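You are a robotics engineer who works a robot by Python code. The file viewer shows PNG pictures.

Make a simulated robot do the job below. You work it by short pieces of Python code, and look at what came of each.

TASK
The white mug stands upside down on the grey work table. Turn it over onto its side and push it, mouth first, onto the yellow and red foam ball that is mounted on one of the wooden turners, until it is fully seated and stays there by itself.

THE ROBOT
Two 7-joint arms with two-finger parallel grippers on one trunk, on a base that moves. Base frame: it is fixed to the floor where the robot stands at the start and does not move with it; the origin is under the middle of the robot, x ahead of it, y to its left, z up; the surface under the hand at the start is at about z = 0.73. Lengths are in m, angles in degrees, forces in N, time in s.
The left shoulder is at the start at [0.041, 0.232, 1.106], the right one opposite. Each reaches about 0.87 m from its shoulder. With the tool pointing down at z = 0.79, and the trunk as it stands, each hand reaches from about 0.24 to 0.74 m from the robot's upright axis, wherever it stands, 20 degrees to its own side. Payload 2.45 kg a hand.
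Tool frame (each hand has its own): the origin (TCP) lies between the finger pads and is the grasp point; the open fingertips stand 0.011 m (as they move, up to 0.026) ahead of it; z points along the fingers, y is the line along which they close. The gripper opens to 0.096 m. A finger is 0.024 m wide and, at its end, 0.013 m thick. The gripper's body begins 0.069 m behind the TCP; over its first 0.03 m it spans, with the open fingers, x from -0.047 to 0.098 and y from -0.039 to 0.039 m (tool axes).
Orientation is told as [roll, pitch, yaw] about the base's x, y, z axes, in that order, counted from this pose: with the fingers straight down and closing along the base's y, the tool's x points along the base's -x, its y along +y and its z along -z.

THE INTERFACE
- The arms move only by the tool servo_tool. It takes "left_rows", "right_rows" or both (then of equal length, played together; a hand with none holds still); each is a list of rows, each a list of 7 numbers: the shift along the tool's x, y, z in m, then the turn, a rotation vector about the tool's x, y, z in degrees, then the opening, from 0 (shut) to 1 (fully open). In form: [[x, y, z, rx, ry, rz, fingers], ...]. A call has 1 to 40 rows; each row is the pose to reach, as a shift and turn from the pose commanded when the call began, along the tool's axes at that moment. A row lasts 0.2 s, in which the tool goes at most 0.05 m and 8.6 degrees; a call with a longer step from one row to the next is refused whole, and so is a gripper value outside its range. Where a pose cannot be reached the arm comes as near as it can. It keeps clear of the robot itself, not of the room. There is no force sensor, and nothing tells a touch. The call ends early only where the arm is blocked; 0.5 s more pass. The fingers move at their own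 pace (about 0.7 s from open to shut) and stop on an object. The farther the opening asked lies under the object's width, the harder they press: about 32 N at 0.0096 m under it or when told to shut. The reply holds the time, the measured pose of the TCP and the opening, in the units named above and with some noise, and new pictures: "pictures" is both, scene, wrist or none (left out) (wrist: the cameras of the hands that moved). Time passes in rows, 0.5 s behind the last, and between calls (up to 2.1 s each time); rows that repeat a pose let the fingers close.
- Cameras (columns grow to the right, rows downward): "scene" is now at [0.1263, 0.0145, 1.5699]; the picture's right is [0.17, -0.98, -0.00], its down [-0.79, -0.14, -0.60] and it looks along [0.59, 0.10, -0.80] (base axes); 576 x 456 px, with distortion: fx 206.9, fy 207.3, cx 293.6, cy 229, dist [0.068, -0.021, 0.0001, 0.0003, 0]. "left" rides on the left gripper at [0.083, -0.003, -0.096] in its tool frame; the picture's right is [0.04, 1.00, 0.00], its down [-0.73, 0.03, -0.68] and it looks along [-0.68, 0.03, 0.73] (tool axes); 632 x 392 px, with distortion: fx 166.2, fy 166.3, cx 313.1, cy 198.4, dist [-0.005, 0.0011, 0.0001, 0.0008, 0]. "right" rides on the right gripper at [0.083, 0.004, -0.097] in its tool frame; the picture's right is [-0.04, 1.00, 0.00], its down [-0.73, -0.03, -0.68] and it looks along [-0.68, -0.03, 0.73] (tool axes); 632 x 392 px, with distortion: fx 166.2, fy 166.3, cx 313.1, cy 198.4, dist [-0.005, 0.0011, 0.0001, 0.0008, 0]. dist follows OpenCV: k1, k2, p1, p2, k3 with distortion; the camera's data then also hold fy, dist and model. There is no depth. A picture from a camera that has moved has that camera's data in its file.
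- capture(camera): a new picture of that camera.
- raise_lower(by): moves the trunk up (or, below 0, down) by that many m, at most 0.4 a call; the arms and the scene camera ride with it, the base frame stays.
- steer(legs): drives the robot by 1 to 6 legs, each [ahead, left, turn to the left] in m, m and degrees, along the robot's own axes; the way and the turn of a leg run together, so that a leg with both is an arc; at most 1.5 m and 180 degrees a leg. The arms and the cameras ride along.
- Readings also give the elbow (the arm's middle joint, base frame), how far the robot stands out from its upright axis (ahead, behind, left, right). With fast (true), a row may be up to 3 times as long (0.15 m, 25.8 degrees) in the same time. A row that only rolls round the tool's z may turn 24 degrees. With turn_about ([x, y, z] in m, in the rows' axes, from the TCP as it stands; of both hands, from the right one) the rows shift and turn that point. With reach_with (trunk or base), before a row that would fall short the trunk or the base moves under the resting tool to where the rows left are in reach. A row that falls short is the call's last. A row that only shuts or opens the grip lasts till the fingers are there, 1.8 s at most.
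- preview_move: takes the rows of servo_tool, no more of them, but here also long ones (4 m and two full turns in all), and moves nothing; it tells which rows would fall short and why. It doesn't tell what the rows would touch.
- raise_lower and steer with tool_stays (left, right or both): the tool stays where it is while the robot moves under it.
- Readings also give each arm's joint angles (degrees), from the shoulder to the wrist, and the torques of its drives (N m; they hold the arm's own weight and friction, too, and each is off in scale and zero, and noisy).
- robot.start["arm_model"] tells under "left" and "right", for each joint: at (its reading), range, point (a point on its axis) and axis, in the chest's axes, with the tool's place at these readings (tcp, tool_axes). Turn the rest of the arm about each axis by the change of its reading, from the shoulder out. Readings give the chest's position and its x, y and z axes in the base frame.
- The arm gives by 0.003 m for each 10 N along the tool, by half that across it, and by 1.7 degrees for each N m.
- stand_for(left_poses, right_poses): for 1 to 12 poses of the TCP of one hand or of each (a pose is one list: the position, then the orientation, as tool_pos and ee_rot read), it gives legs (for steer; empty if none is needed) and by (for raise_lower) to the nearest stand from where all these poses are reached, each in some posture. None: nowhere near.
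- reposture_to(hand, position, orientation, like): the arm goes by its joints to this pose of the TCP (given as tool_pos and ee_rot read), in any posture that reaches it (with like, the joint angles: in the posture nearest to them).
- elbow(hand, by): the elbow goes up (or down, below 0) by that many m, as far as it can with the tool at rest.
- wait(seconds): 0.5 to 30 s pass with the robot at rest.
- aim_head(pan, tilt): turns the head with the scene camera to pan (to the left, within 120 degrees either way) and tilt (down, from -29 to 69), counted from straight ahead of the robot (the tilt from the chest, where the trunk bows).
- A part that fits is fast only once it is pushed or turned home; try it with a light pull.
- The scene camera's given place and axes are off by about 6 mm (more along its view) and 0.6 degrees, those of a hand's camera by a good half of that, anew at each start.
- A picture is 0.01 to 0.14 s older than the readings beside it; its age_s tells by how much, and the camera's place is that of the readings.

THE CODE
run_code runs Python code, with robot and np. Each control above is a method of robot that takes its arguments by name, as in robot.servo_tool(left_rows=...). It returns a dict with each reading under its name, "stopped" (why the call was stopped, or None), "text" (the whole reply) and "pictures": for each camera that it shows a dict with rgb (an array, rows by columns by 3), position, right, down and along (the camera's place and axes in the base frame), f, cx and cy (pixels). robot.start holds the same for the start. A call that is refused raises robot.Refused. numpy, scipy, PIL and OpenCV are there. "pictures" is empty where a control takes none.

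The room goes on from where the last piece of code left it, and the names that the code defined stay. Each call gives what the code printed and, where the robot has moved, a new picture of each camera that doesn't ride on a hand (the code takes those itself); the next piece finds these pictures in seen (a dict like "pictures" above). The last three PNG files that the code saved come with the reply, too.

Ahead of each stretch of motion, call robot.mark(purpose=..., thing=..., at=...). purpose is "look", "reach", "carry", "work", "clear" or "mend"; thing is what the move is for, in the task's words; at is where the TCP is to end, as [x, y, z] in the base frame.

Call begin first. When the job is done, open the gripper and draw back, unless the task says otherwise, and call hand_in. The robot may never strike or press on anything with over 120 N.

Request:
begin()

```text
The code runs in /workdir/runs/start0.
clock: 0.0
left_tool_pos: [0.5113, 0.2767, 1.1616]
left_ee_rot: [0.0, 0.0, 0.1]
left_grip_width: 0.0961
left_joint angles: [121.9, 43.8, -84.6, 82.2, 106.8, -115.3, 43.2]
left_joint torques: [16.15, -2.03, 6.66, -2.13, -0.03, -0.04, -0.02]
left_elbow: [0.279, 0.448, 1.2277]
right_tool_pos: [0.4278, -0.1457, 1.1723]
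right_ee_rot: [0.0, 0.1, 0.0]
right_grip_width: 0.0957
right_joint angles: [119.7, 35.0, -73.8, 98.2, -64.1, 115.2, -108.1]
right_joint torques: [14.82, -0.51, 4.42, -3.0, 0.03, 0.13, -0.14]
right_elbow: [0.3109, -0.4047, 1.236]
trunk travel left (down, up): [-0.275, 0.292]
robot x, y, heading: [0.0009, 0.0017, -0.1]
stands out: [0.566, 0.304, 0.52, 0.479]
chest position: [0.0251, 0.0014, 1.1064]
chest axes: [[0.9947, -0.0001, -0.1031], [0.0, 1.0, -0.0006], [0.1031, 0.0006, 0.9947]]
head pan, tilt: [10.0, 52.9]
at 0 s; pictures: scene
```

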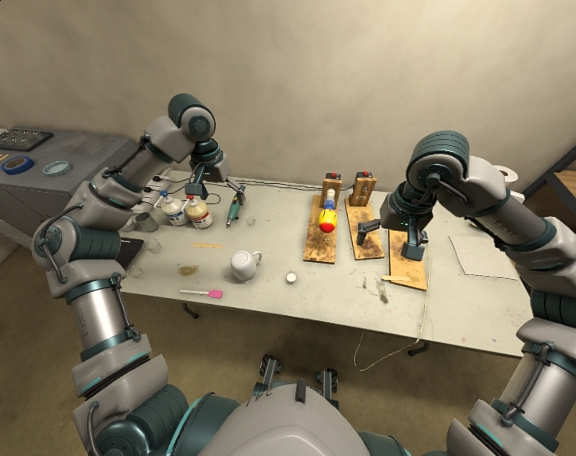

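```python
from PIL import Image
import cv2, json
print(robot.start.keys())
print(robot.start['arm_model'])
P0={}
for c in ['scene','left','right']:
    r=robot.capture(camera=c)
    p=r['pictures'][c]
    P0[c]=p
    print(c,{k:v for k,v in p.items() if k!='rgb'})
def up(im,s): return cv2.resize(im,None,fx=s,fy=s,interpolation=cv2.INTER_CUBIC)
Image.fromarray(up(P0['scene']['rgb'][150:330,190:450],5)).save('s.png')
Image.fromarray(up(P0['left']['rgb'],2)).save('l.png')
Image.fromarray(up(P0['right']['rgb'],2)).save('r.png')
```

```text
dict_keys(['stopped', 'text', 'clock', 'left_tool_pos', 'left_ee_rot', 'left_grip_width', 'left_joint angles', 'left_joint torques', 'left_elbow', 'right_tool_pos', 'right_ee_rot', 'right_grip_width', 'right_joint angles', 'right_joint torques', 'right_elbow', 'trunk travel left (down, up)', 'robot x, y, heading', 'stands out', 'chest position', 'chest axes', 'head pan, tilt', 'pictures', 'arm_model'])
{'left': {'at': [121.93, 43.8, -84.58, 82.22, 106.85, -115.29, 43.2], 'range': [[-66.0, 170.0], [-23.0, 147.0], [-147.0, 147.0], [2.0, 144.0], [-164.0, 164.0], [-115.0, 115.0], [-172.0, 172.0]], 'point': [[0.0149, 0.1607, 0.001], [0.0149, 0.2317, 0.001], [0.0778, 0.3029, 0.0407], [0.2407, 0.4473, 0.1467], [0.3188, 0.4084, 0.2066], [0.4504, 0.2751, 0.3131], [0.4562, 0.2752, 0.2585]], 'axis': [[0.0001, -1.0, -0.0006], [-0.5327, -0.0006, 0.8463], [-0.6108, -0.6919, -0.3849], [0.5856, -0.0676, -0.8077], [-0.6106, 0.6185, -0.4945], [-0.6799, -0.7297, -0.073], [-0.1063, -0.0005, 0.9943]], 'slides': [False, False, False, False, False, False, False], 'tcp': [0.4723, 0.2752, 0.1077], 'tool_axes': [[-0.9943, -0.001, -0.1063], [-0.001, 1.0, 0.0004], [0.1063, 0.0005, -0.9943]]}, 'right': {'at': [119.67, 34.98, -73.85, 98.17, -64.11, 115.17, -108.06], 'range':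 [[-66.0, 170.0], [-23.0, 147.0], [-147.0, 147.0], [2.0, 144.0], [-164.0, 164.0], [-115.0, 115.0], [-172.0, 172.0]], 'point': [[0.0149, -0.1621, 0.0008], [0.0149, -0.2331, 0.0007], [0.088, -0.2922, 0.0428], [0.2689, -0.406, 0.1566], [0.3155, -0.3327, 0.2171], [0.3659, -0.1474, 0.3147], [0.3717, -0.1474, 0.26]], 'axis': [[0.0001, -1.0, -0.0006], [0.4989, 0.0006, -0.8666], [0.7101, -0.5735, 0.4084], [-0.6175, -0.2285, 0.7527], [0.2341, 0.8602, 0.4531], [-0.9452, 0.3104, -0.101], [0.1064, 0.0004, -0.9943]], 'slides': [False, False, False, False, False, False, False], 'tcp': [0.3879, -0.1473, 0.1093], 'tool_axes': [[-0.9943, 0.0004, -0.1064], [0.0003, 1.0, 0.0005], [0.1064, 0.0004, -0.9943]]}}
scene {'position': array([0.1263, 0.0145, 1.5699]), 'right': array([ 1.735e-01, -9.848e-01, -1.000e-04]), 'down': array([-0.7887, -0.1388, -0.5989]), 'along': array([ 0.5898,  0.104 , -0.8008]), 'f': 206.9, 'cx': 293.6, 'cy': 229.0, 'fy': 207.3, 'dist': array([ 0.068 , -0.021 ,  0.0001,  0.0003,  0.    ]), 'model': 'radial', 'age_s': 0.054}
left {'position': array([0.4288, 0.2732, 1.2584]), 'right': array([-3.930e-02,  9.993e-01, -9.000e-04]), 'down': array([0.7346, 0.0295, 0.6778]), 'along': array([ 0.6773,  0.026 , -0.7353]), 'f': 166.2, 'cx': 313.1, 'cy': 198.4, 'fy': 166.3, 'dist': array([-0.005 ,  0.0011,  0.0001,  0.0008,  0.    ]), 'model': 'radial', 'age_s': 0.023}
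right {'position': array([ 0.3461, -0.1431,  1.2696]), 'right': array([4.010e-02, 9.992e-01, 1.000e-04]), 'down': array([ 0.7345, -0.0296,  0.6779]), 'along': array([ 0.6775, -0.0272, -0.735 ]), 'f': 166.2, 'cx': 313.1, 'cy': 198.4, 'fy': 166.3, 'dist': array([-0.005 ,  0.0011,  0.0001,  0.0008,  0.    ]), 'model': 'radial', 'age_s': 0.052}
at 0 s; pictures: s.png, l.png, r.png
```

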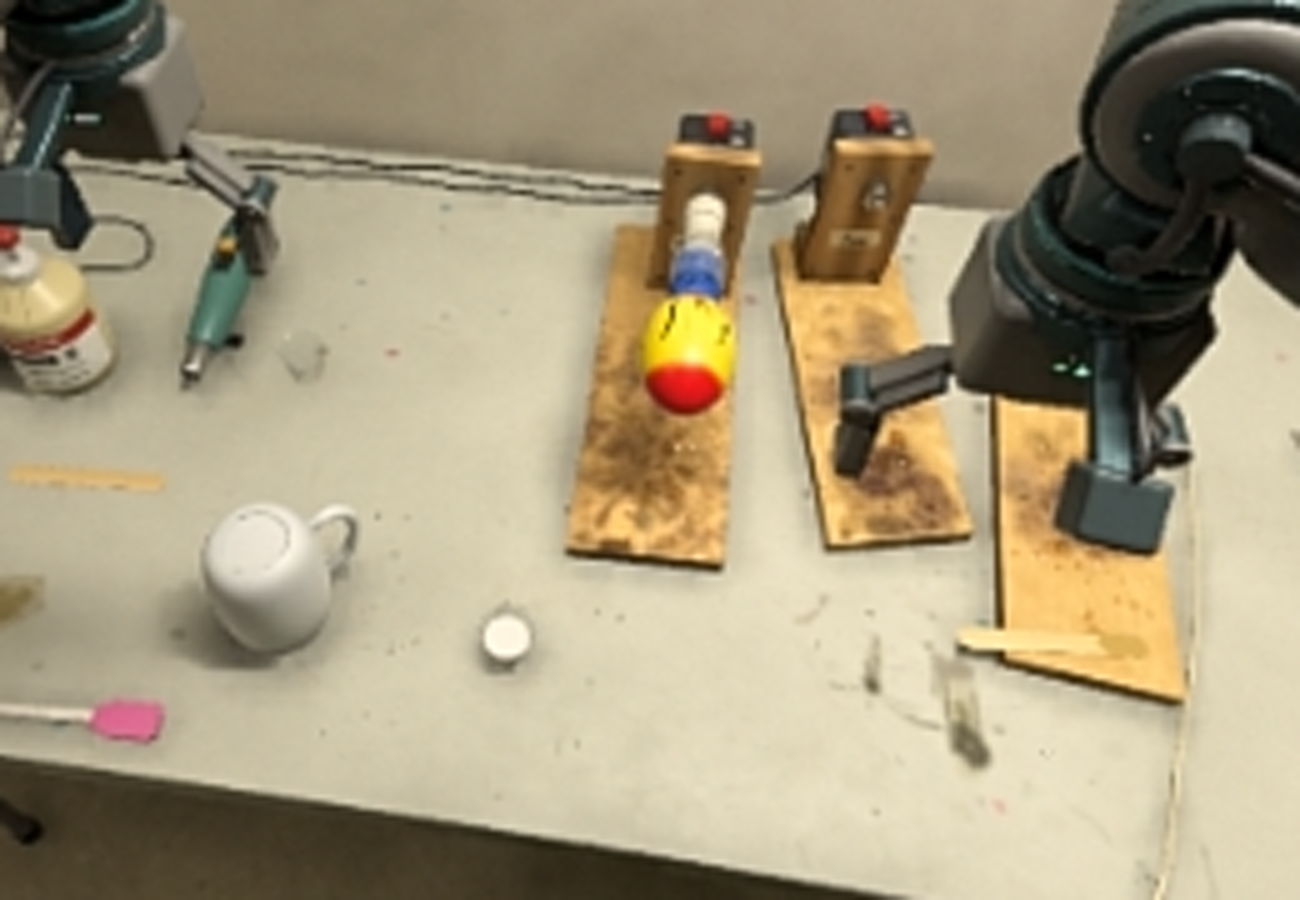

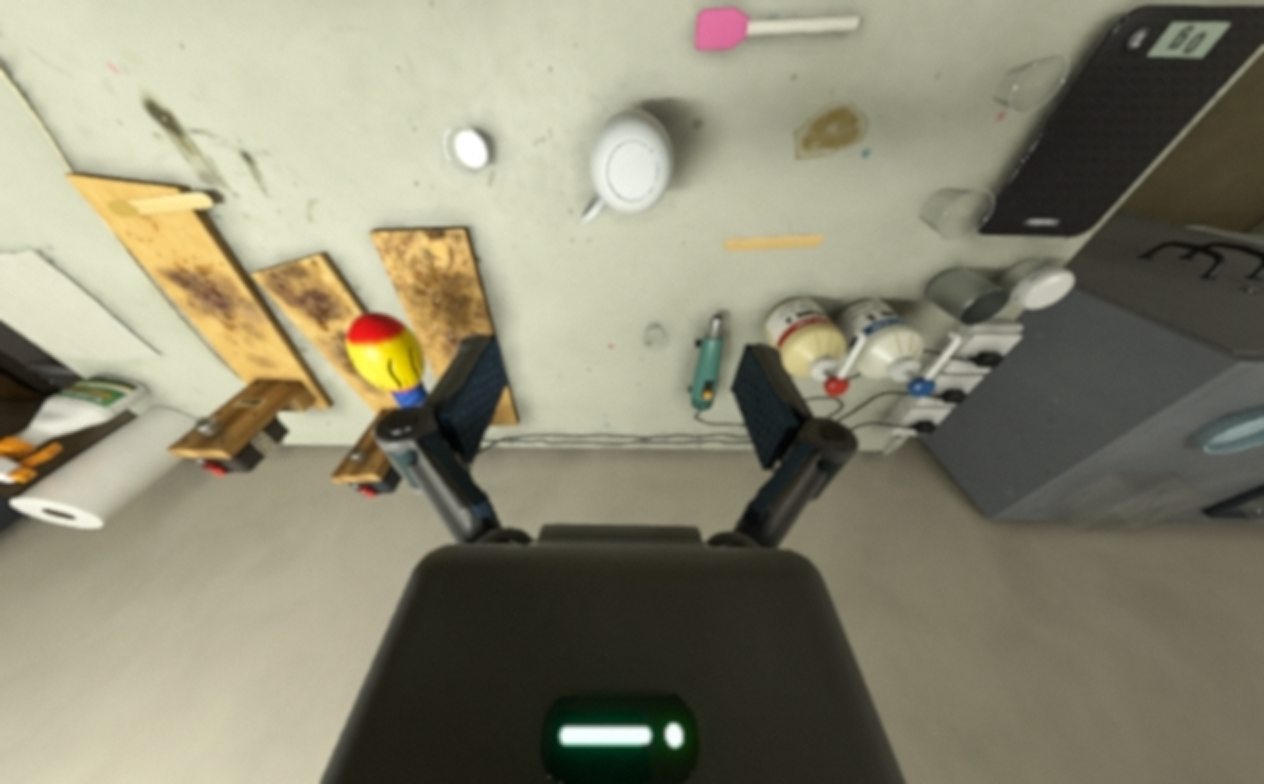

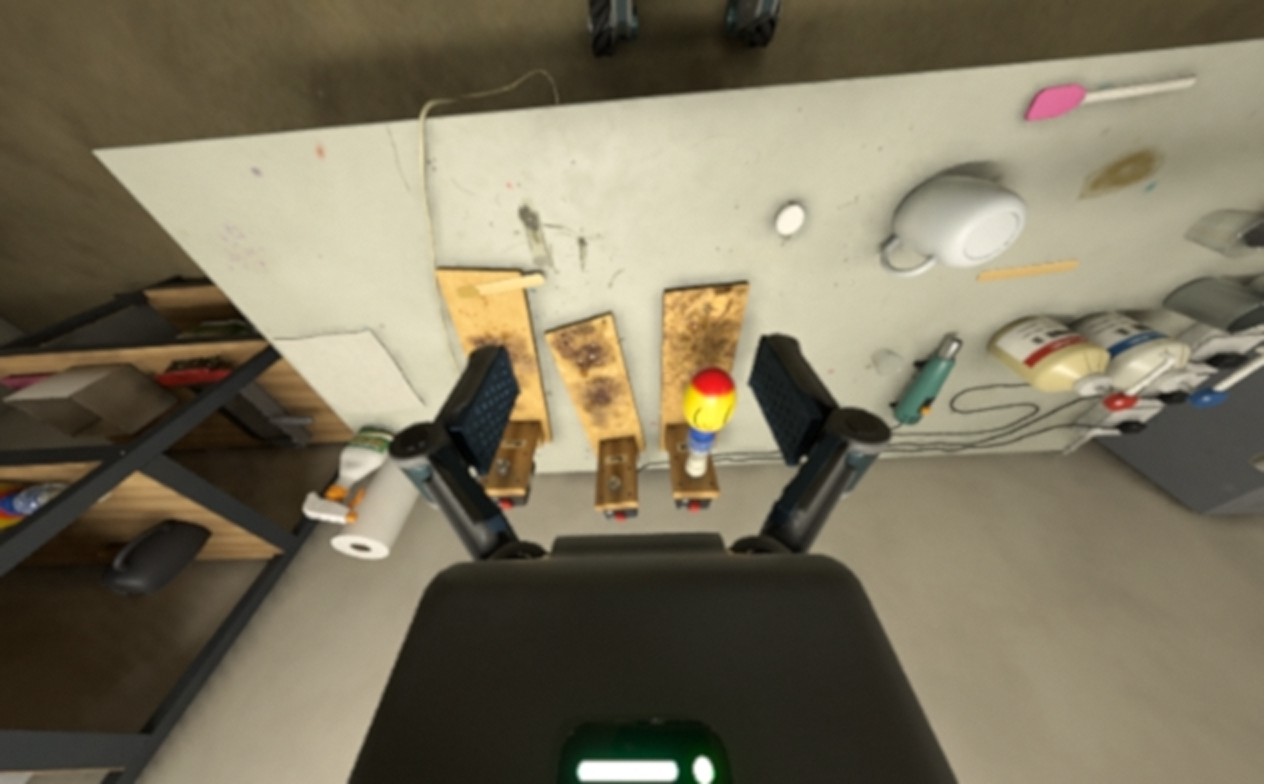

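```python
def K(p): return np.array([[p['f'],0,p['cx']],[0,p['fy'],p['cy']],[0,0,1.]])
def Rc(p):
    R=np.array([p['right'],p['down'],p['along']]); u,s,vt=np.linalg.svd(R); return u@vt
def ray(p,uv):
    n=cv2.undistortPointsIter(np.array([[uv]],float),K(p),np.array(p['dist']),None,None,(3,100,1e-10))[0,0]
    d=Rc(p).T@np.array([n[0],n[1],1]); return np.array(p['position']),d/np.linalg.norm(d)
def proj(p,X):
    X=np.atleast_2d(X).astype(float); c=(X-p['position'])@Rc(p).T
    return cv2.projectPoints(c,np.zeros(3),np.zeros(3),K(p),np.array(p['dist']))[0][:,0]
def onz(p,uv,z):
    o,d=ray(p,uv); return o+d*(z-o[2])/d[2]
def tri(obs):
    A=np.zeros((3,3));b=np.zeros(3)
    for p,uv in obs:
        o,d=ray(p,uv);M=np.eye(3)-np.outer(d,d);A+=M;b+=M@o
    X=np.linalg.solve(A,b)
    return X,[np.round(proj(p,X)[0]-uv,2) for p,uv in obs]
def crop(p,x0,y0,x1,y1,s,name=None,grid=10,pts=None):
    im=cv2.resize(p['rgb'][y0:y1,x0:x1],None,fx=s,fy=s,interpolation=cv2.INTER_CUBIC).copy()
    if grid:
        for x in range((x0//grid+1)*grid,x1,grid):
            X=int((x-x0+.5)*s); cv2.line(im,(X,0),(X,8),(255,0,255),1); cv2.putText(im,str(x),(X-12,20),0,0.38,(255,0,255),1)
        for y in range((y0//grid+1)*grid,y1,grid):
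            Y=int((y-y0+.5)*s); cv2.line(im,(0,Y),(8,Y),(255,0,255),1); cv2.putText(im,str(y),(10,Y+4),0,0.38,(255,0,255),1)
    if pts is not None:
        for col,q in pts:
            for u,v in q: cv2.circle(im,(int((u-x0+.5)*s),int((v-y0+.5)*s)),1,col,-1)
    if name: Image.fromarray(im).save(name)
    return im
a=crop(P0['scene'],215,235,275,295,10);b=crop(P0['left'],285,50,345,110+0,10);c=crop(P0['right'],435,70,520,140,10)
Image.fromarray(np.hstack([a,b])).save('a.png');Image.fromarray(c).save('b.png')
a=crop(P0['scene'],300,165,360,245,10);b=crop(P0['left'],160,150,230,230,10);c=crop(P0['right'],325,178,385,258,10)
Image.fromarray(np.hstack([a,b,c])).save('c.png')
```

```text
at 0 s; pictures: a.png, b.png, c.png
```

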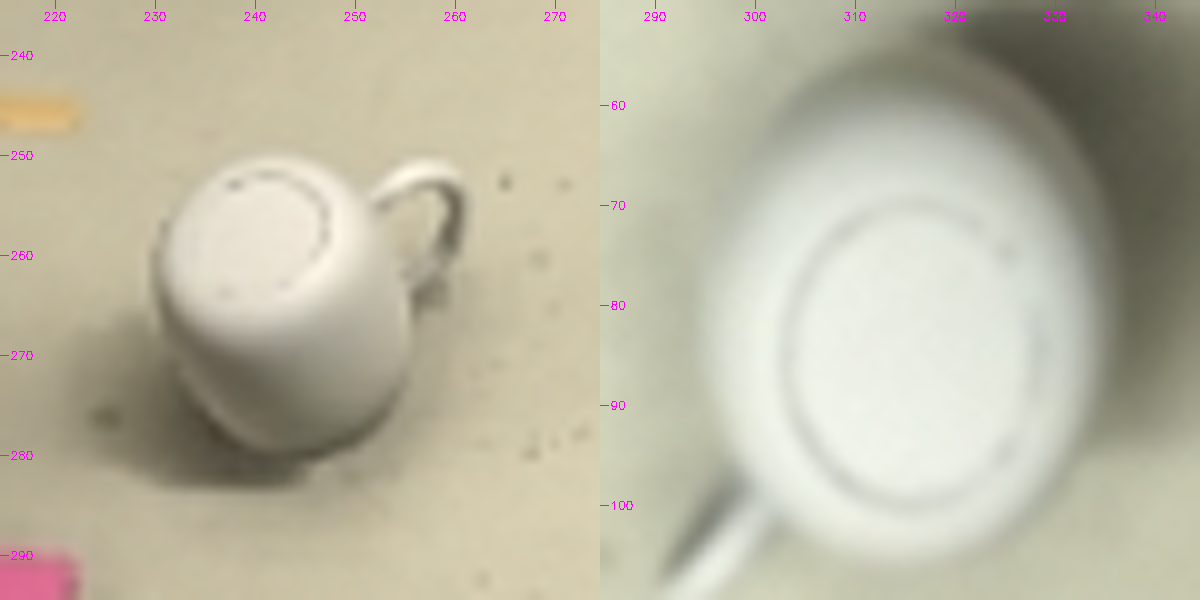

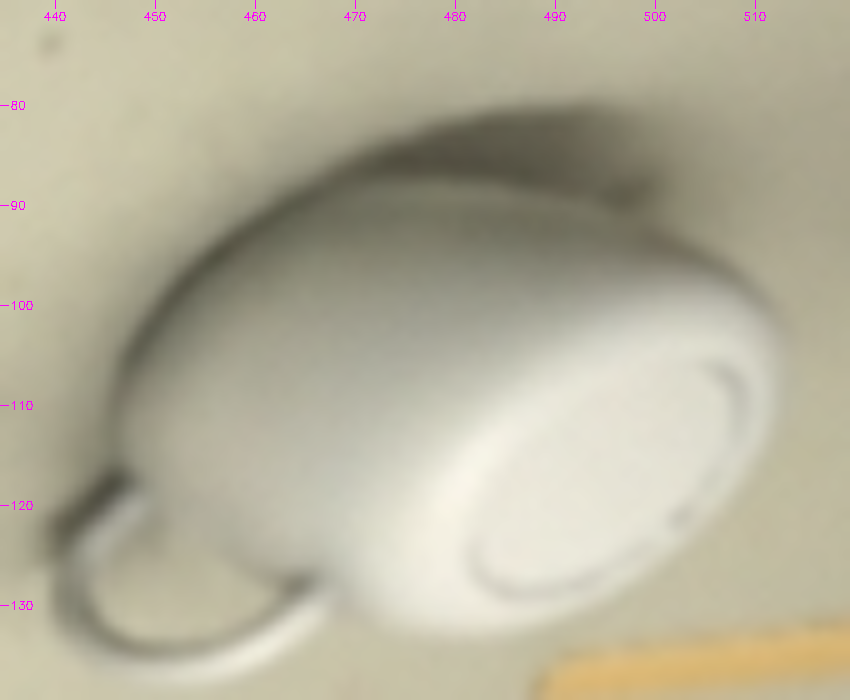

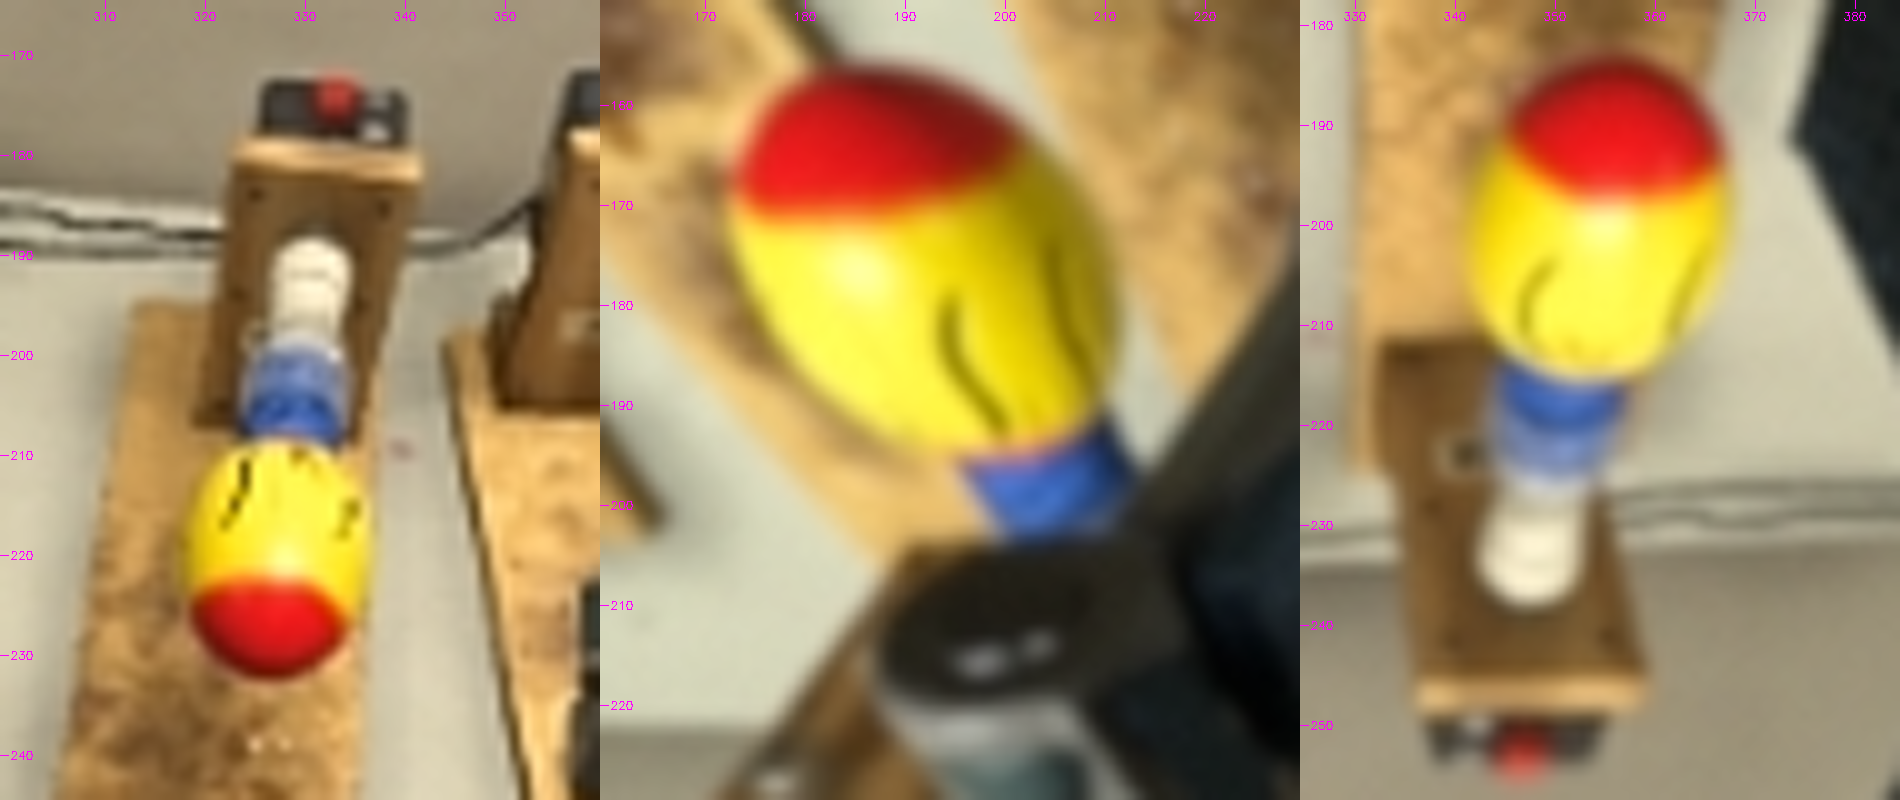

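```python
S,L,Rr=P0['scene'],P0['left'],P0['right']
for n,a,b,c in [('mugbase',(240,258),(315.7,85),(495.5,117.5)),('button',(333,174),(184.5,245.5),(346.5,253)),('cap',(291,277.5),(235.5,74),(395,109)),('ball',(327.3,220),(192,176),(354.6,199.5)),
   ('boardFL',(303.5,260),(233,114),(373.5,141)),('boardFR',(334.5,263),(186,115),(332,145))]:
    print(n,tri([(S,a),(L,b),(Rr,c)]))
Image.fromarray(crop(S,170,160,440,320,6)).save('a.png')
Image.fromarray(crop(L,20,0,450,260,4,grid=20)).save('b.png')
Image.fromarray(crop(Rr,200,20,620,270,4,grid=20)).save('c.png')
```

```text
mugbase (array([0.48605487, 0.2849386 , 0.85007626]), [array([ 1.7 , -0.98]), array([ 2.27, -1.2 ]), array([ 1.09, -1.32])])
button (array([ 0.82973802, -0.04441233,  1.0159029 ]), [array([4.64, 2.38]), array([ 3.88, -1.77]), array([4.95, 4.  ])])
cap (array([0.48568499, 0.08525161, 0.74754606]), [array([ 0.89, -1.29]), array([ 1.03, -1.04]), array([ 0.31, -1.38])])
ball (array([ 0.68958665, -0.03068585,  0.90378043]), [array([ 0.57, -0.42]), array([0.26, 0.13]), array([ 0.54, -0.79])])
boardFL (array([0.58271345, 0.04687413, 0.73651111]), [array([ 0.55, -1.25]), array([ 0.52, -0.65]), array([ 0.14, -1.31])])
boardFR (array([ 0.58985219, -0.09025312,  0.73976991]), [array([ 0.27, -1.19]), array([ 0.29, -0.53]), array([-0.1 , -1.21])])
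at 0 s; pictures: a.png, b.png, c.png
```

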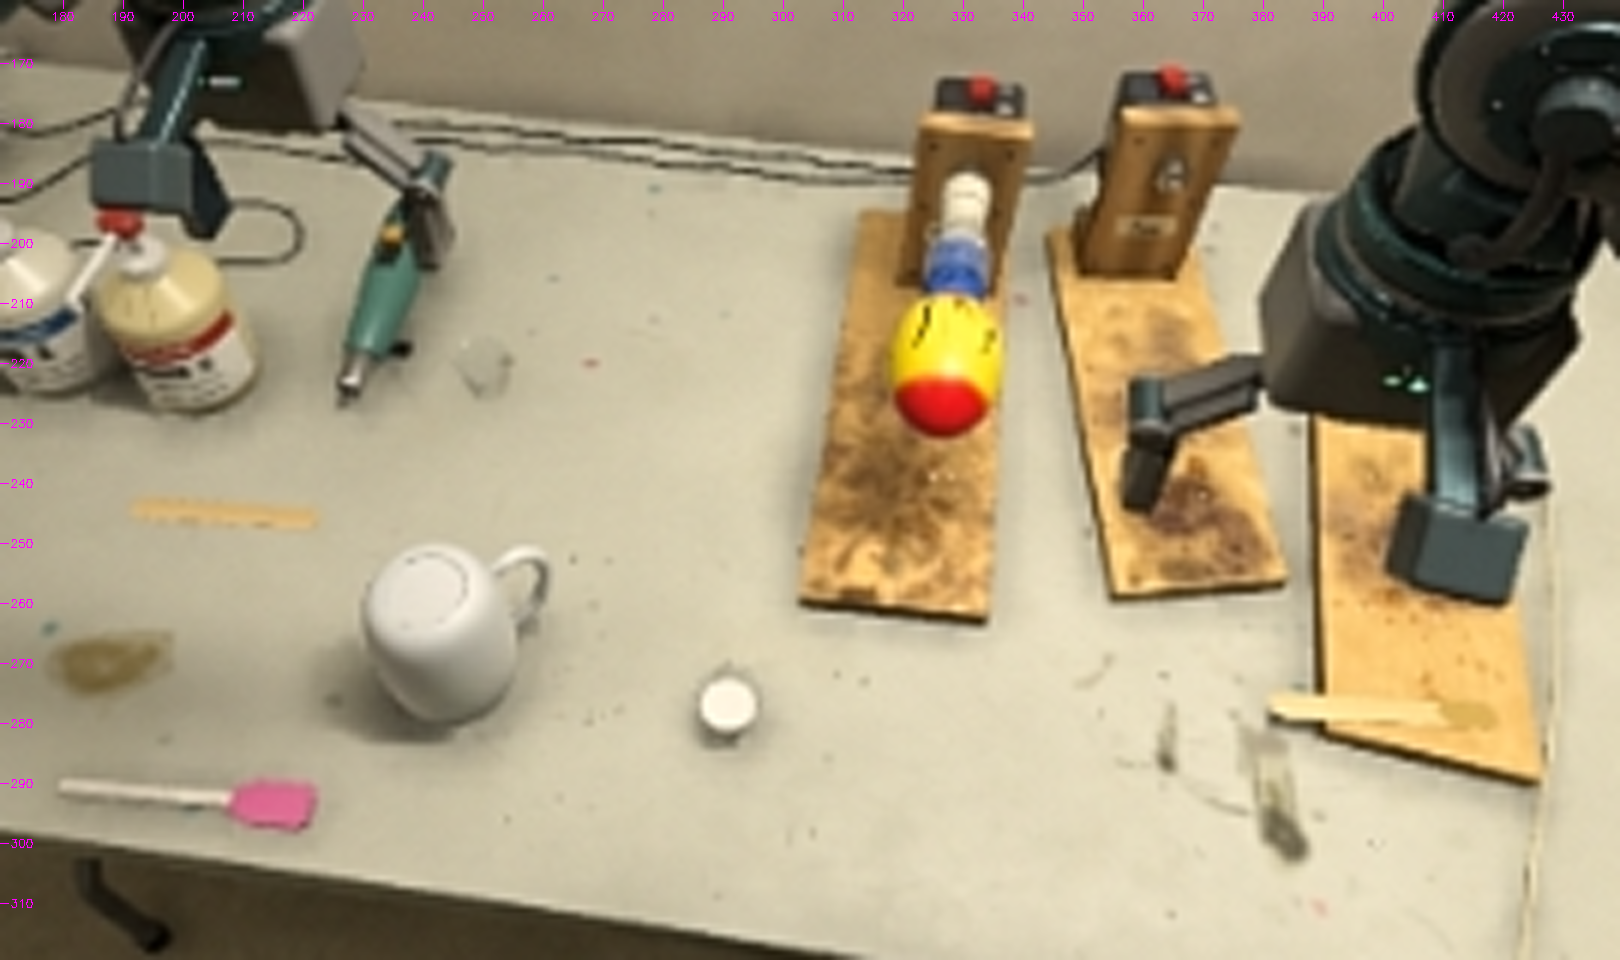

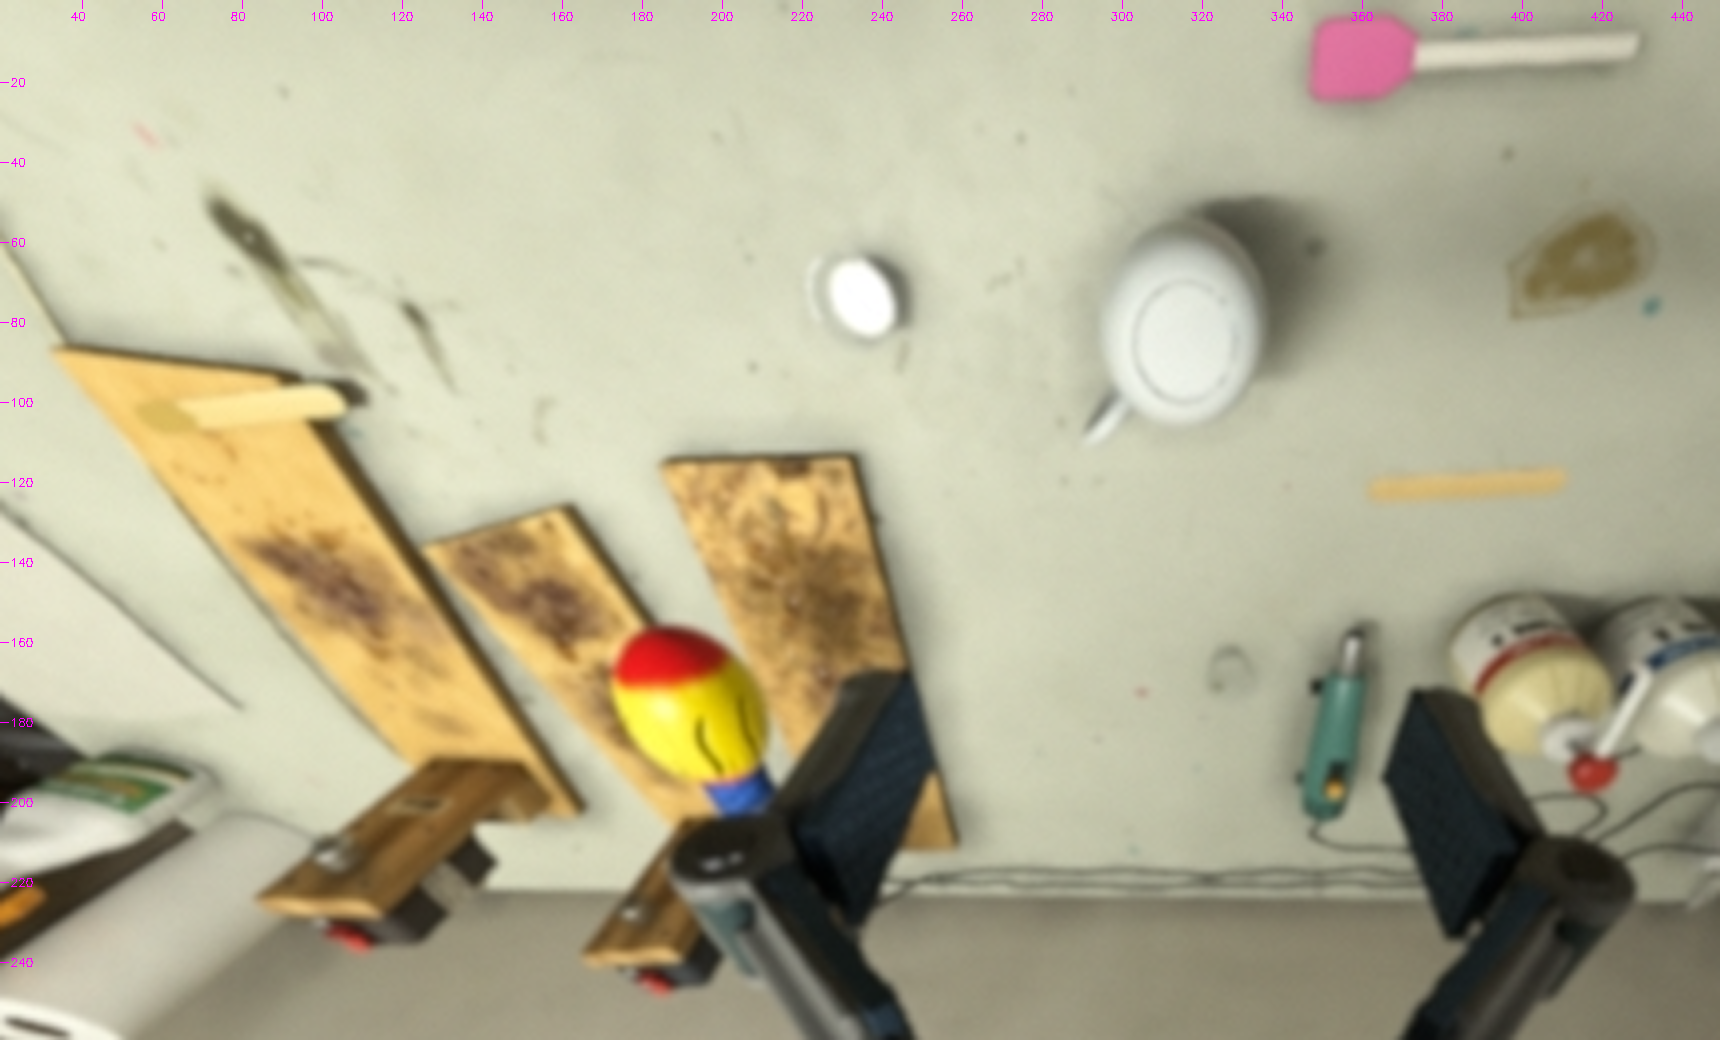

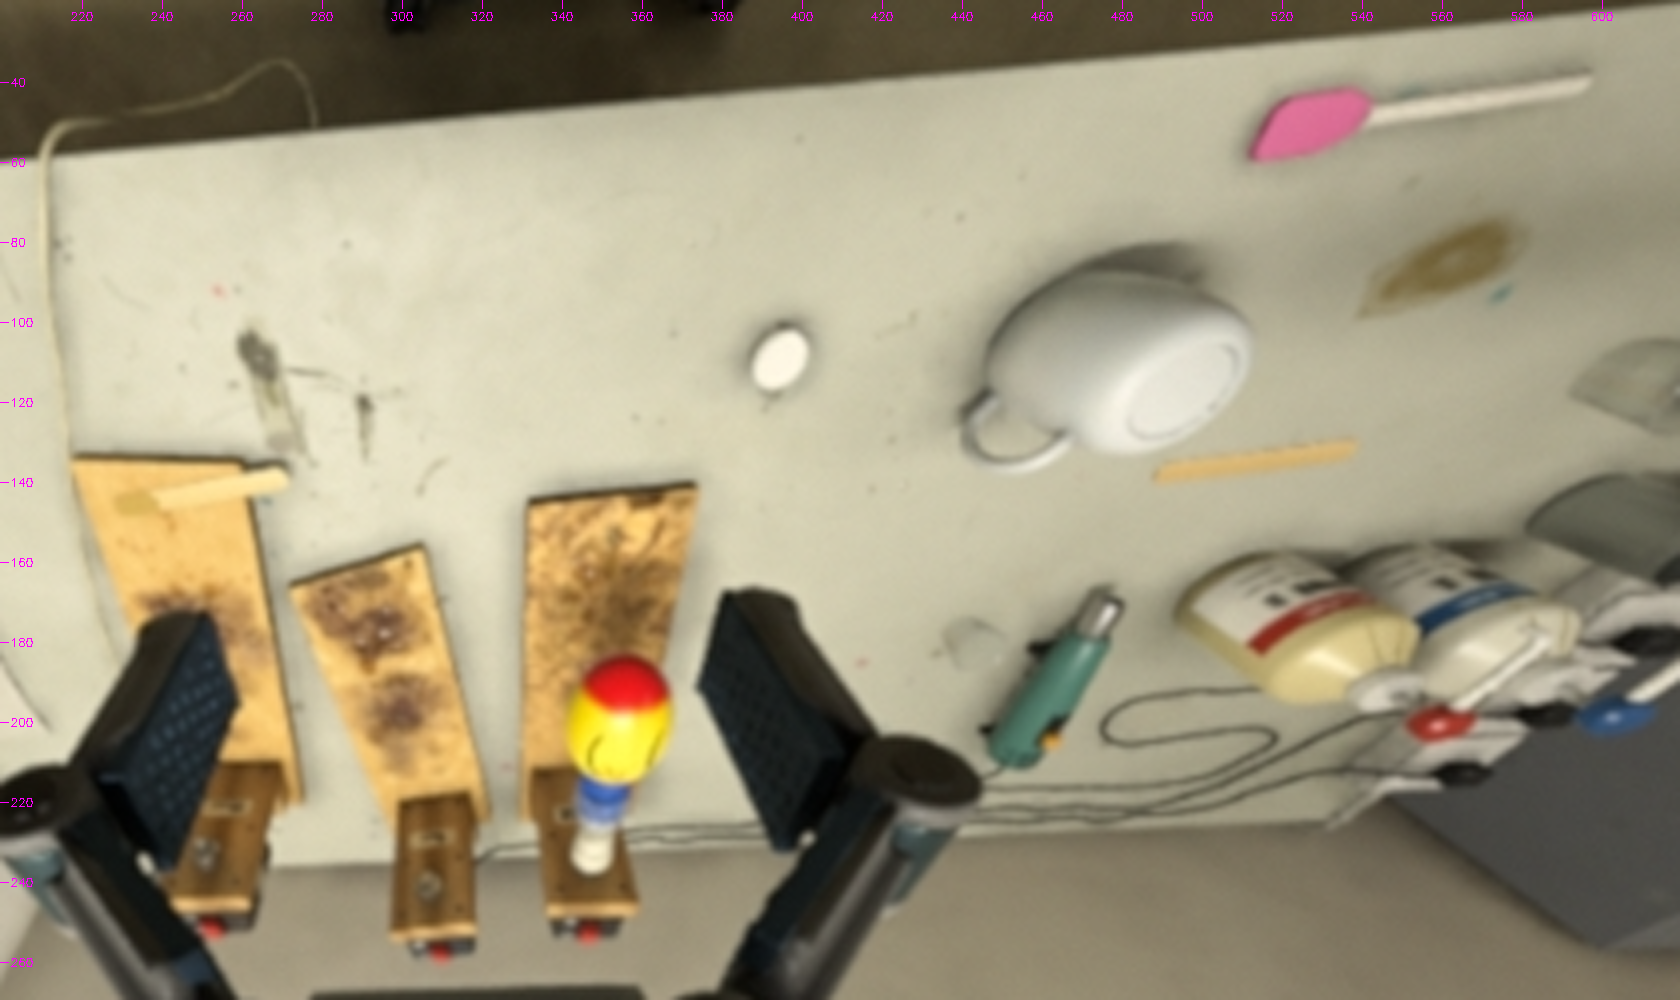

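```python
def avgcap(c,n=8):
    ps=[robot.capture(camera=c)['pictures'][c] for i in range(n)]
    p=dict(ps[0]); p['f32']=np.mean([q['rgb'].astype(np.float32) for q in ps],0); p['rgb']=np.clip(p['f32']+.5,0,255).astype(np.uint8)
    for k in ['position','right','down','along']: p[k]=np.mean([q[k] for q in ps],0)
    print(c,np.std([q['position'] for q in ps],0))
    return p
S,L,Rr=[avgcap(c) for c in ['scene','left','right']]
def ortho(p,z=0.73,x0=0.3,x1=1.0,y0=-0.45,y1=0.65,res=0.001):
    xs=np.arange(x1,x0,-res);ys=np.arange(y1,y0,-res)
    X,Y=np.meshgrid(xs,ys,indexing='ij');P=np.stack([X,Y,np.full_like(X,z)],-1).reshape(-1,3)
    c=(P-p['position'])@Rc(p).T; x=c[:,0]/c[:,2];y=c[:,1]/c[:,2];r2=x*x+y*y;k1,k2,p1,p2,_=p['dist']
    f=1+k1*r2+k2*r2*r2
    u=(x*f+2*p1*x*y+p2*(r2+2*x*x))*p['f']+p['cx'];v=(y*f+p1*(r2+2*y*y)+2*p2*x*y)*p['fy']+p['cy']
    return cv2.remap(p['rgb'],u.reshape(X.shape).astype(np.float32),v.reshape(X.shape).astype(np.float32),cv2.INTER_CUBIC)
for n,p in zip('abc',[S,L,Rr]): Image.fromarray(ortho(p)).save(n+'.png')
print(robot.capture(camera='scene')['clock'] if 'clock' in robot.capture(camera='scene') else None)
```

```text
scene [0.00000000e+00 0.00000000e+00 2.22044605e-16]
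left [5.55111512e-17 5.55111512e-17 0.00000000e+00]
right [5.55111512e-17 0.00000000e+00 2.22044605e-16]
None
at 0 s; pictures: a.png, b.png, c.png
```

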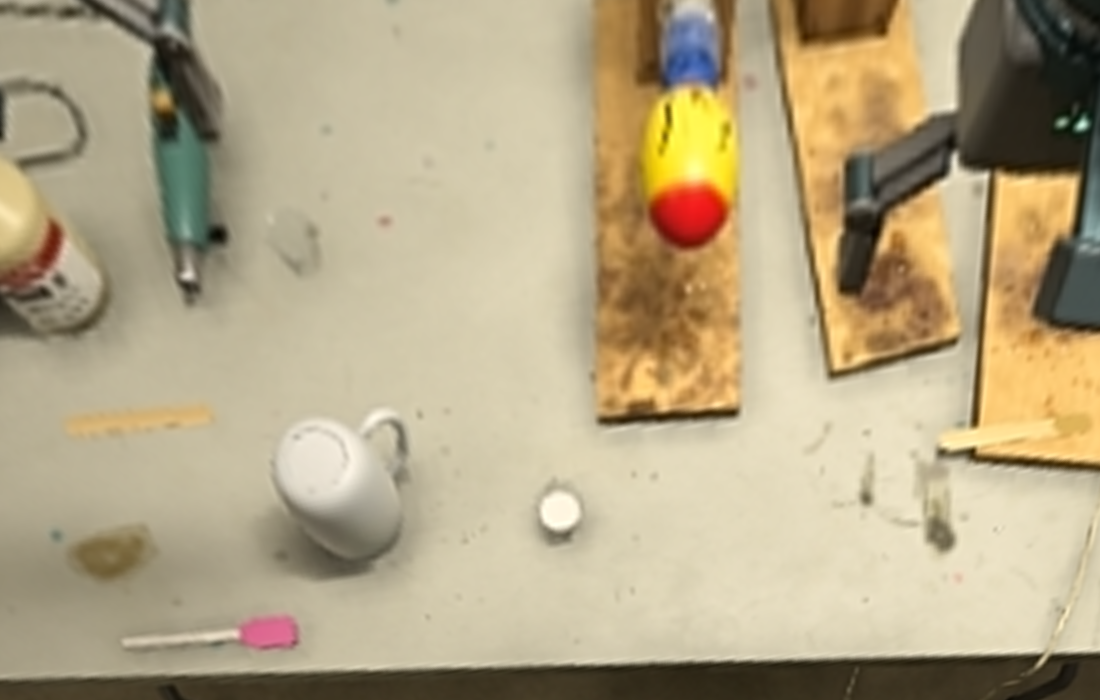

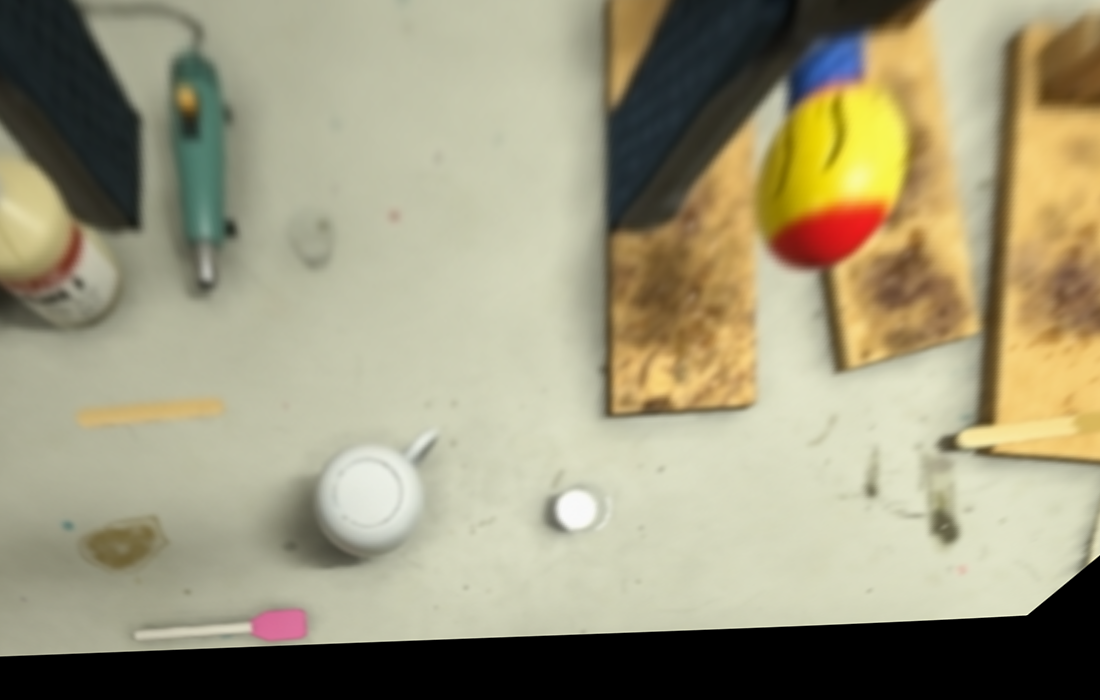

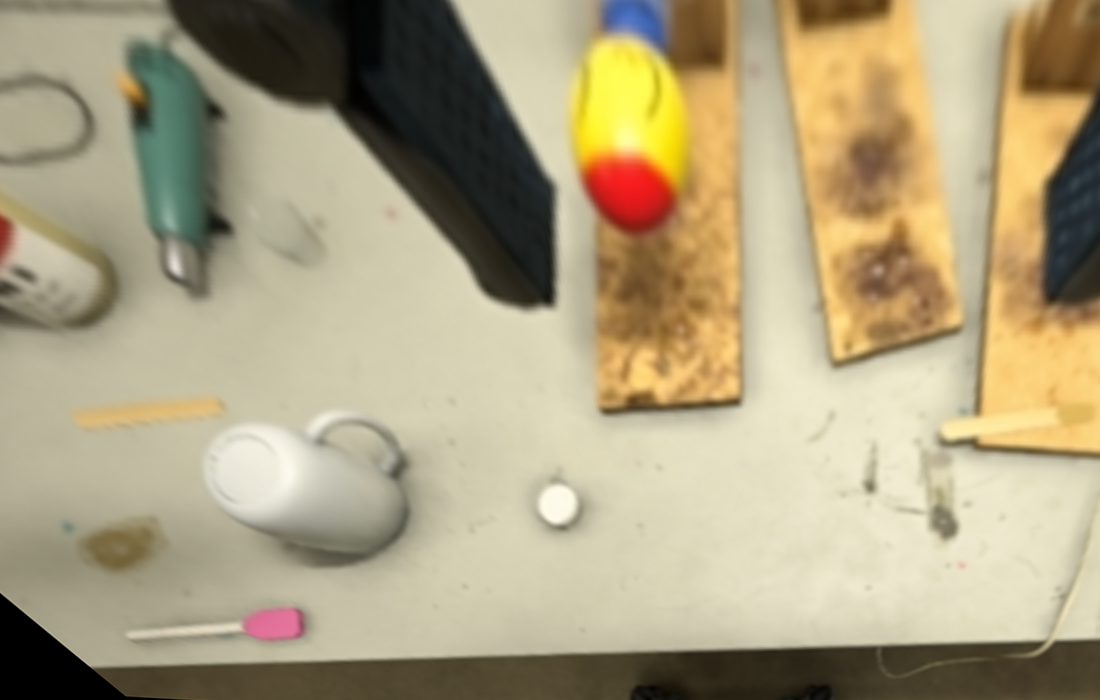

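```python
from scipy.optimize import least_squares
from scipy.spatial.transform import Rotation as Rot
def o2p(p,cr): return proj(p,[1.0-cr[1]*.001,0.65-cr[0]*.001,0.73])[0]
def blob(p,uv,r=2.5):
    g=p['rgb'].astype(float); u,v=uv
    for it in range(5):
        x0,y0=int(round(u)),int(round(v));w=g[y0-5:y0+6,x0-5:x0+6]
        bg=np.median(w.reshape(-1,3),0);d=np.linalg.norm(w-bg,axis=2)
        Y,X=np.mgrid[y0-5:y0+6,x0-5:x0+6];m=np.exp(-((X-u)**2+(Y-v)**2)/(2*r*r));W=np.maximum(d-0.3*d[3:8,3:8].max(),0)*m
        u,v=(W*X).sum()/W.sum(),(W*Y).sum()/W.sum()
    return np.array([u,v])
marks=[[(56,535),(68,525),(68,526)],[(384,220),(394,216),(391,213)],[(958,577),(962,569),(961,565)],[(281,555),(291,546),None],
[(177,601),(187,592),(185,592)],[(655,476),(661,469),(659,466)],[(749,82),None,(755,70)],[(418,414),(428,405),(427,404)],[(866,496),(872,490),(870,485)],[(326,130),(336,124),None],[(432,597),(440,589),(436,589)],[(490,146),(499,141),None]]
cams=[S,L,Rr]
obs=[]
for j,m in enumerate(marks):
    for i,cr in enumerate(m):
        if cr is None: continue
        u0=o2p(cams[i],cr);u=blob(cams[i],u0,2.0 if i else 1.5); print(j,i,u0.round(1),(u-u0).round(1))
        if np.linalg.norm(u-u0)<1.3: obs.append((i,j,u))
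nT=len(marks)
extra=[[(240,258),(315.7,85),(495.5,117.5)],[(333,174),None,(346.7,253)],[(365,172.3),(183.5,245.5),(309.7,258)],[None,(107,234),(252.5,251.7)],[(291,277.3),(235.3,74),(394.7,109.2)]]
for j,m in enumerate(extra):
    for i,u in enumerate(m):
        if u is not None: obs.append((i,nT+j,np.array(u)))
def adj(p,d):
    q=dict(p);R=Rc(p)@Rot.from_rotvec(d[3:]).as_matrix().T
    q['position']=p['position']+d[:3];q['right'],q['down'],q['along']=R;return q
X0=[tri([(cams[i],u) for i,jj,u in obs if jj==j])[0] if sum(jj==j for i,jj,u in obs)>1 else np.array([.5,0,.73]) for j in range(nT+len(extra))]
def res(x):
    cs=[adj(c,x[6*i:6*i+6]) for i,c in enumerate(cams)];X=x[19:].reshape(-1,3);r=[]
    for i,j,u in obs: r+=list((proj(cs[i],X[j])[0]-u)/(0.25 if j<nT else 0.4))
    r+=list((X[:nT,2]-x[18])/0.0002)
    for i,s in enumerate([1,.55,.55]): r+=list(x[6*i:6*i+3]/(0.004*s))+list(x[6*i+3:6*i+6]/np.radians(0.4*s))
    r.append((x[18]-0.73)/0.005)
    return np.array(r)
sol=least_squares(res,np.r_[np.zeros(18),0.73,np.ravel(X0)],loss='soft_l1',f_scale=2)
x=sol.x
print(sol.cost,x[18]);print(x[:18].reshape(3,6)*[1000,1000,1000,57.3,57.3,57.3]);print(x[19:].reshape(-1,3).round(4)); print(res(x)[:2*len(obs)].round(1))
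S1,L1,R1=[adj(c,x[6*i:6*i+6]) for i,c in enumerate(cams)]; ZT=x[18]; camadj=x[:18].reshape(3,6).copy(); obs0=list(obs); XM=x[19:].reshape(-1,3).copy()
```

```text
0 0 [177.8 264.2] [0.1 0.3]
0 1 [432.2  76.3] [ 0.2 -0.3]
0 2 [574.3  93.5] [ 0.4 -0.8]
1 0 [268.  219.9] [0.  0.1]
1 1 [305.  172.6] [0.  0.1]
1 2 [414.9 185.3] [-0.1  0.1]
2 0 [389.5 310.7] [0.  0.1]
2 1 [56.2 33.7] [-0.1 -0.3]
2 2 [254.2  92.2] [-0. -0.]
3 0 [225.2 276.2] [1.4 0.1]
3 1 [347.8  61.3] [ 0.5 -0.1]
4 0 [197.1 282.7] [-0.4  0.1]
4 1 [396.6  37.8] [-0.   0.3]
4 2 [552.9  65.6] [-0.4 -0.3]
5 0 [313.9 273.2] [-0.3 -0.1]
5 1 [207.6  91.3] [0.2 0. ]
5 2 [358.3 124.4] [ 0.2 -0.4]
6 0 [339.5 209.5] [-5.7 -1.9]
6 2 [326.  211.4] [7.7 1.4]
7 0 [264.8 252.7] [-0.2  0.3]
7 1 [294.1 119.5] [0.1 0.4]
7 2 [425.3 140.7] [0.8 0.3]
8 0 [363.9 286.1] [-0.   0.2]
8 1 [122.8  78.4] [0.5 0. ]
8 2 [290.5 120.9] [ 0.1 -0.1]
9 0 [261.7 206. ] [-0.1 -0. ]
9 1 [318.8 191.6] [0.5 0.5]
10 0 [256.5 291.5] [ 1.4 -3.5]
10 1 [285.9  33.6] [ 4.8 -0.1]
10 2 [451.4  72. ] [-0.8  1.7]
11 0 [290.5 212.1] [-0.1 -0.1]
11 1 [279.1 187.2] [0.5 0.4]
15.120610544791726 0.7296538592146256
[[ 6.85348331 -3.40785348 -5.95587436 -0.07145195 -0.30572328 -0.07420741]
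 [-0.72118517  2.60277817  1.26732683 -0.02153806 -0.14103149  0.15214875]
 [-0.87982046 -1.35131776  0.29495421  0.1782578   0.08563557 -0.22229076]]
[[ 0.4742  0.5853  0.7296]
 [ 0.788   0.2591  0.7296]
 [ 0.4326 -0.3113  0.7297]
 [ 0.4541  0.363   0.7297]
 [ 0.4085  0.4663  0.7297]
 [ 0.5326 -0.0087  0.7297]
 [ 0.4008 -0.0398  0.7297]
 [ 0.5969  0.2257  0.7297]
 [ 0.5124 -0.2201  0.7297]
 [ 0.881   0.3196  0.7296]
 [ 0.8438 -0.1364  0.7297]
 [ 0.8644  0.1553  0.7297]
 [ 0.4886  0.2829  0.8522]
 [ 0.963  -0.036   0.928 ]
 [ 0.9992 -0.1864  0.9263]
 [ 0.9285 -0.4073  0.9308]
 [ 0.489   0.0839  0.7488]]
[-0.2 -0.1 -0.5 -0.3  0.4  0.5  0.2  0.8 -0.4  1.1  0.7 -0.3 -0.2 -0.6
  0.1 -0.2 -0.3 -0.1 -0.   0.   0.5  0.4  0.5 -0.1 -0.2  0.3  0.   0.9
  0.2 -0.3 -0.   0.9  1.3 -2.2  1.1 -0.6 -0.5 -0.7  0.2  0.   0.1  0.4
 -0.  -0.6 -0.8 -0.7 -0.6 -0.3 -0.3 -0.  -0.2  0.1 -0.1 -0.  -0.1  0.2
  0.  -0.3 -0.2  0.2 -0.1  0.2  0.2  1.3  0.2  0.8  0.1  0.1 -0.   0.3
  0.  -0.4 -0.7  0.  -0.2 -0.  -0.3  0.1]
at 0 s; pictures: none, as the robot has not moved
```

```python
def ballmask(p,box):
    x0,y0,x1,y1=box;s=8
    im=cv2.resize(p['rgb'][y0:y1,x0:x1],None,fx=s,fy=s,interpolation=cv2.INTER_CUBIC).astype(np.float32)
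    hsv=cv2.cvtColor(np.clip(im,0,255)/255,cv2.COLOR_RGB2HSV);return im,hsv
def edges_radial(p,c,r0,r1,feat,n=60,skip=None):
    out=[]
    F=feat(p['rgb'].astype(np.float32))
    for a in np.linspace(0,2*np.pi,n,endpoint=False):
        d=np.array([np.cos(a),np.sin(a)]);rs=np.arange(r0,r1,0.05);P=np.array(c)+rs[:,None]*d
        v=cv2.remap(F,P[:,0].astype(np.float32)[None],P[:,1].astype(np.float32)[None],cv2.INTER_CUBIC)[0]
        g=np.convolve(np.gradient(v),np.ones(15)/15,'same');k=np.argmin(g[8:-8])+8;out.append(P[k])
    return np.array(out)
def sat(im): 
    return (im[...,0]-im[...,2])/(im[...,0]+im[...,2]+30)
Es=edges_radial(S1,(327.3,220),7,14,sat);El=edges_radial(L1,(192,176),13,24,sat);Er=edges_radial(R1,(354.6,199.5),10,19,sat)
def fr(yaw,pit):
    a=np.array([np.cos(yaw)*np.cos(pit),np.sin(yaw)*np.cos(pit),np.sin(pit)]);b=np.cross([0,0,1],a);b/=np.linalg.norm(b);return np.array([a,b,np.cross(a,b)])
def ell_res(p,E,c,F,a,b):
    out=[]
    for uv in E:
        o,d=ray(p,uv);o2=F@(o-c)/[a,b,b];d2=F@d/[a,b,b];d2/=np.linalg.norm(d2);dist=np.linalg.norm(np.cross(o2,d2))
        out.append((dist-1)*b*1000)
    return out
def f(x): return np.concatenate([ell_res(p,E,x[:3],fr(x[3],x[4]),x[5],x[6]) for p,E in [(S1,Es),(L1,El),(R1,Er)]])
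s=least_squares(f,[0.69,-0.03,0.9,0,0,0.05,0.037],loss='soft_l1',f_scale=0.5);print(s.x,np.degrees(s.x[3:5]),np.median(abs(s.fun)));ballfit=s.x
a=crop(S1,300,165,360,245,10,pts=[((0,255,255),Es)]);b=crop(L1,160,150,230,230,10,pts=[((0,255,255),El)]);c=crop(R1,325,178,385,258,10,pts=[((0,255,255),Er)])
Image.fromarray(np.hstack([a,b,c])).save('c.png')
def circ(c,r,n=60,F=np.array([[0,0,1.],[1,0,0],[0,1,0]])):
    t=np.linspace(0,2*np.pi,n);return np.array(c)+r*(np.cos(t)[:,None]*F[1]+np.sin(t)[:,None]*F[2])
mc=np.array([0.4886,0.2829])
def mugpts(p): return [((255,0,0),proj(p,circ([*mc,0.852],0.0255))),((0,0,255),proj(p,circ([*mc,0.73],0.044))),((0,160,0),proj(p,circ([*mc,0.835],0.043)))]
a=crop(S1,215,235,275,295,12,pts=mugpts(S1));b=crop(L1,285,50,345,110+0,12,pts=mugpts(L1));c=crop(R1,435,70,520,140,12,pts=mugpts(R1))
Image.fromarray(np.hstack([a,b])).save('a.png');Image.fromarray(c).save('b.png')
```

```text
[ 0.69868152 -0.03261893  0.89993328  0.01114883  0.09844243  0.05565826
  0.03755833] [0.63878067 5.6403358 ] 0.9535115653877659
at 0 s; pictures: c.png, a.png, b.png
```

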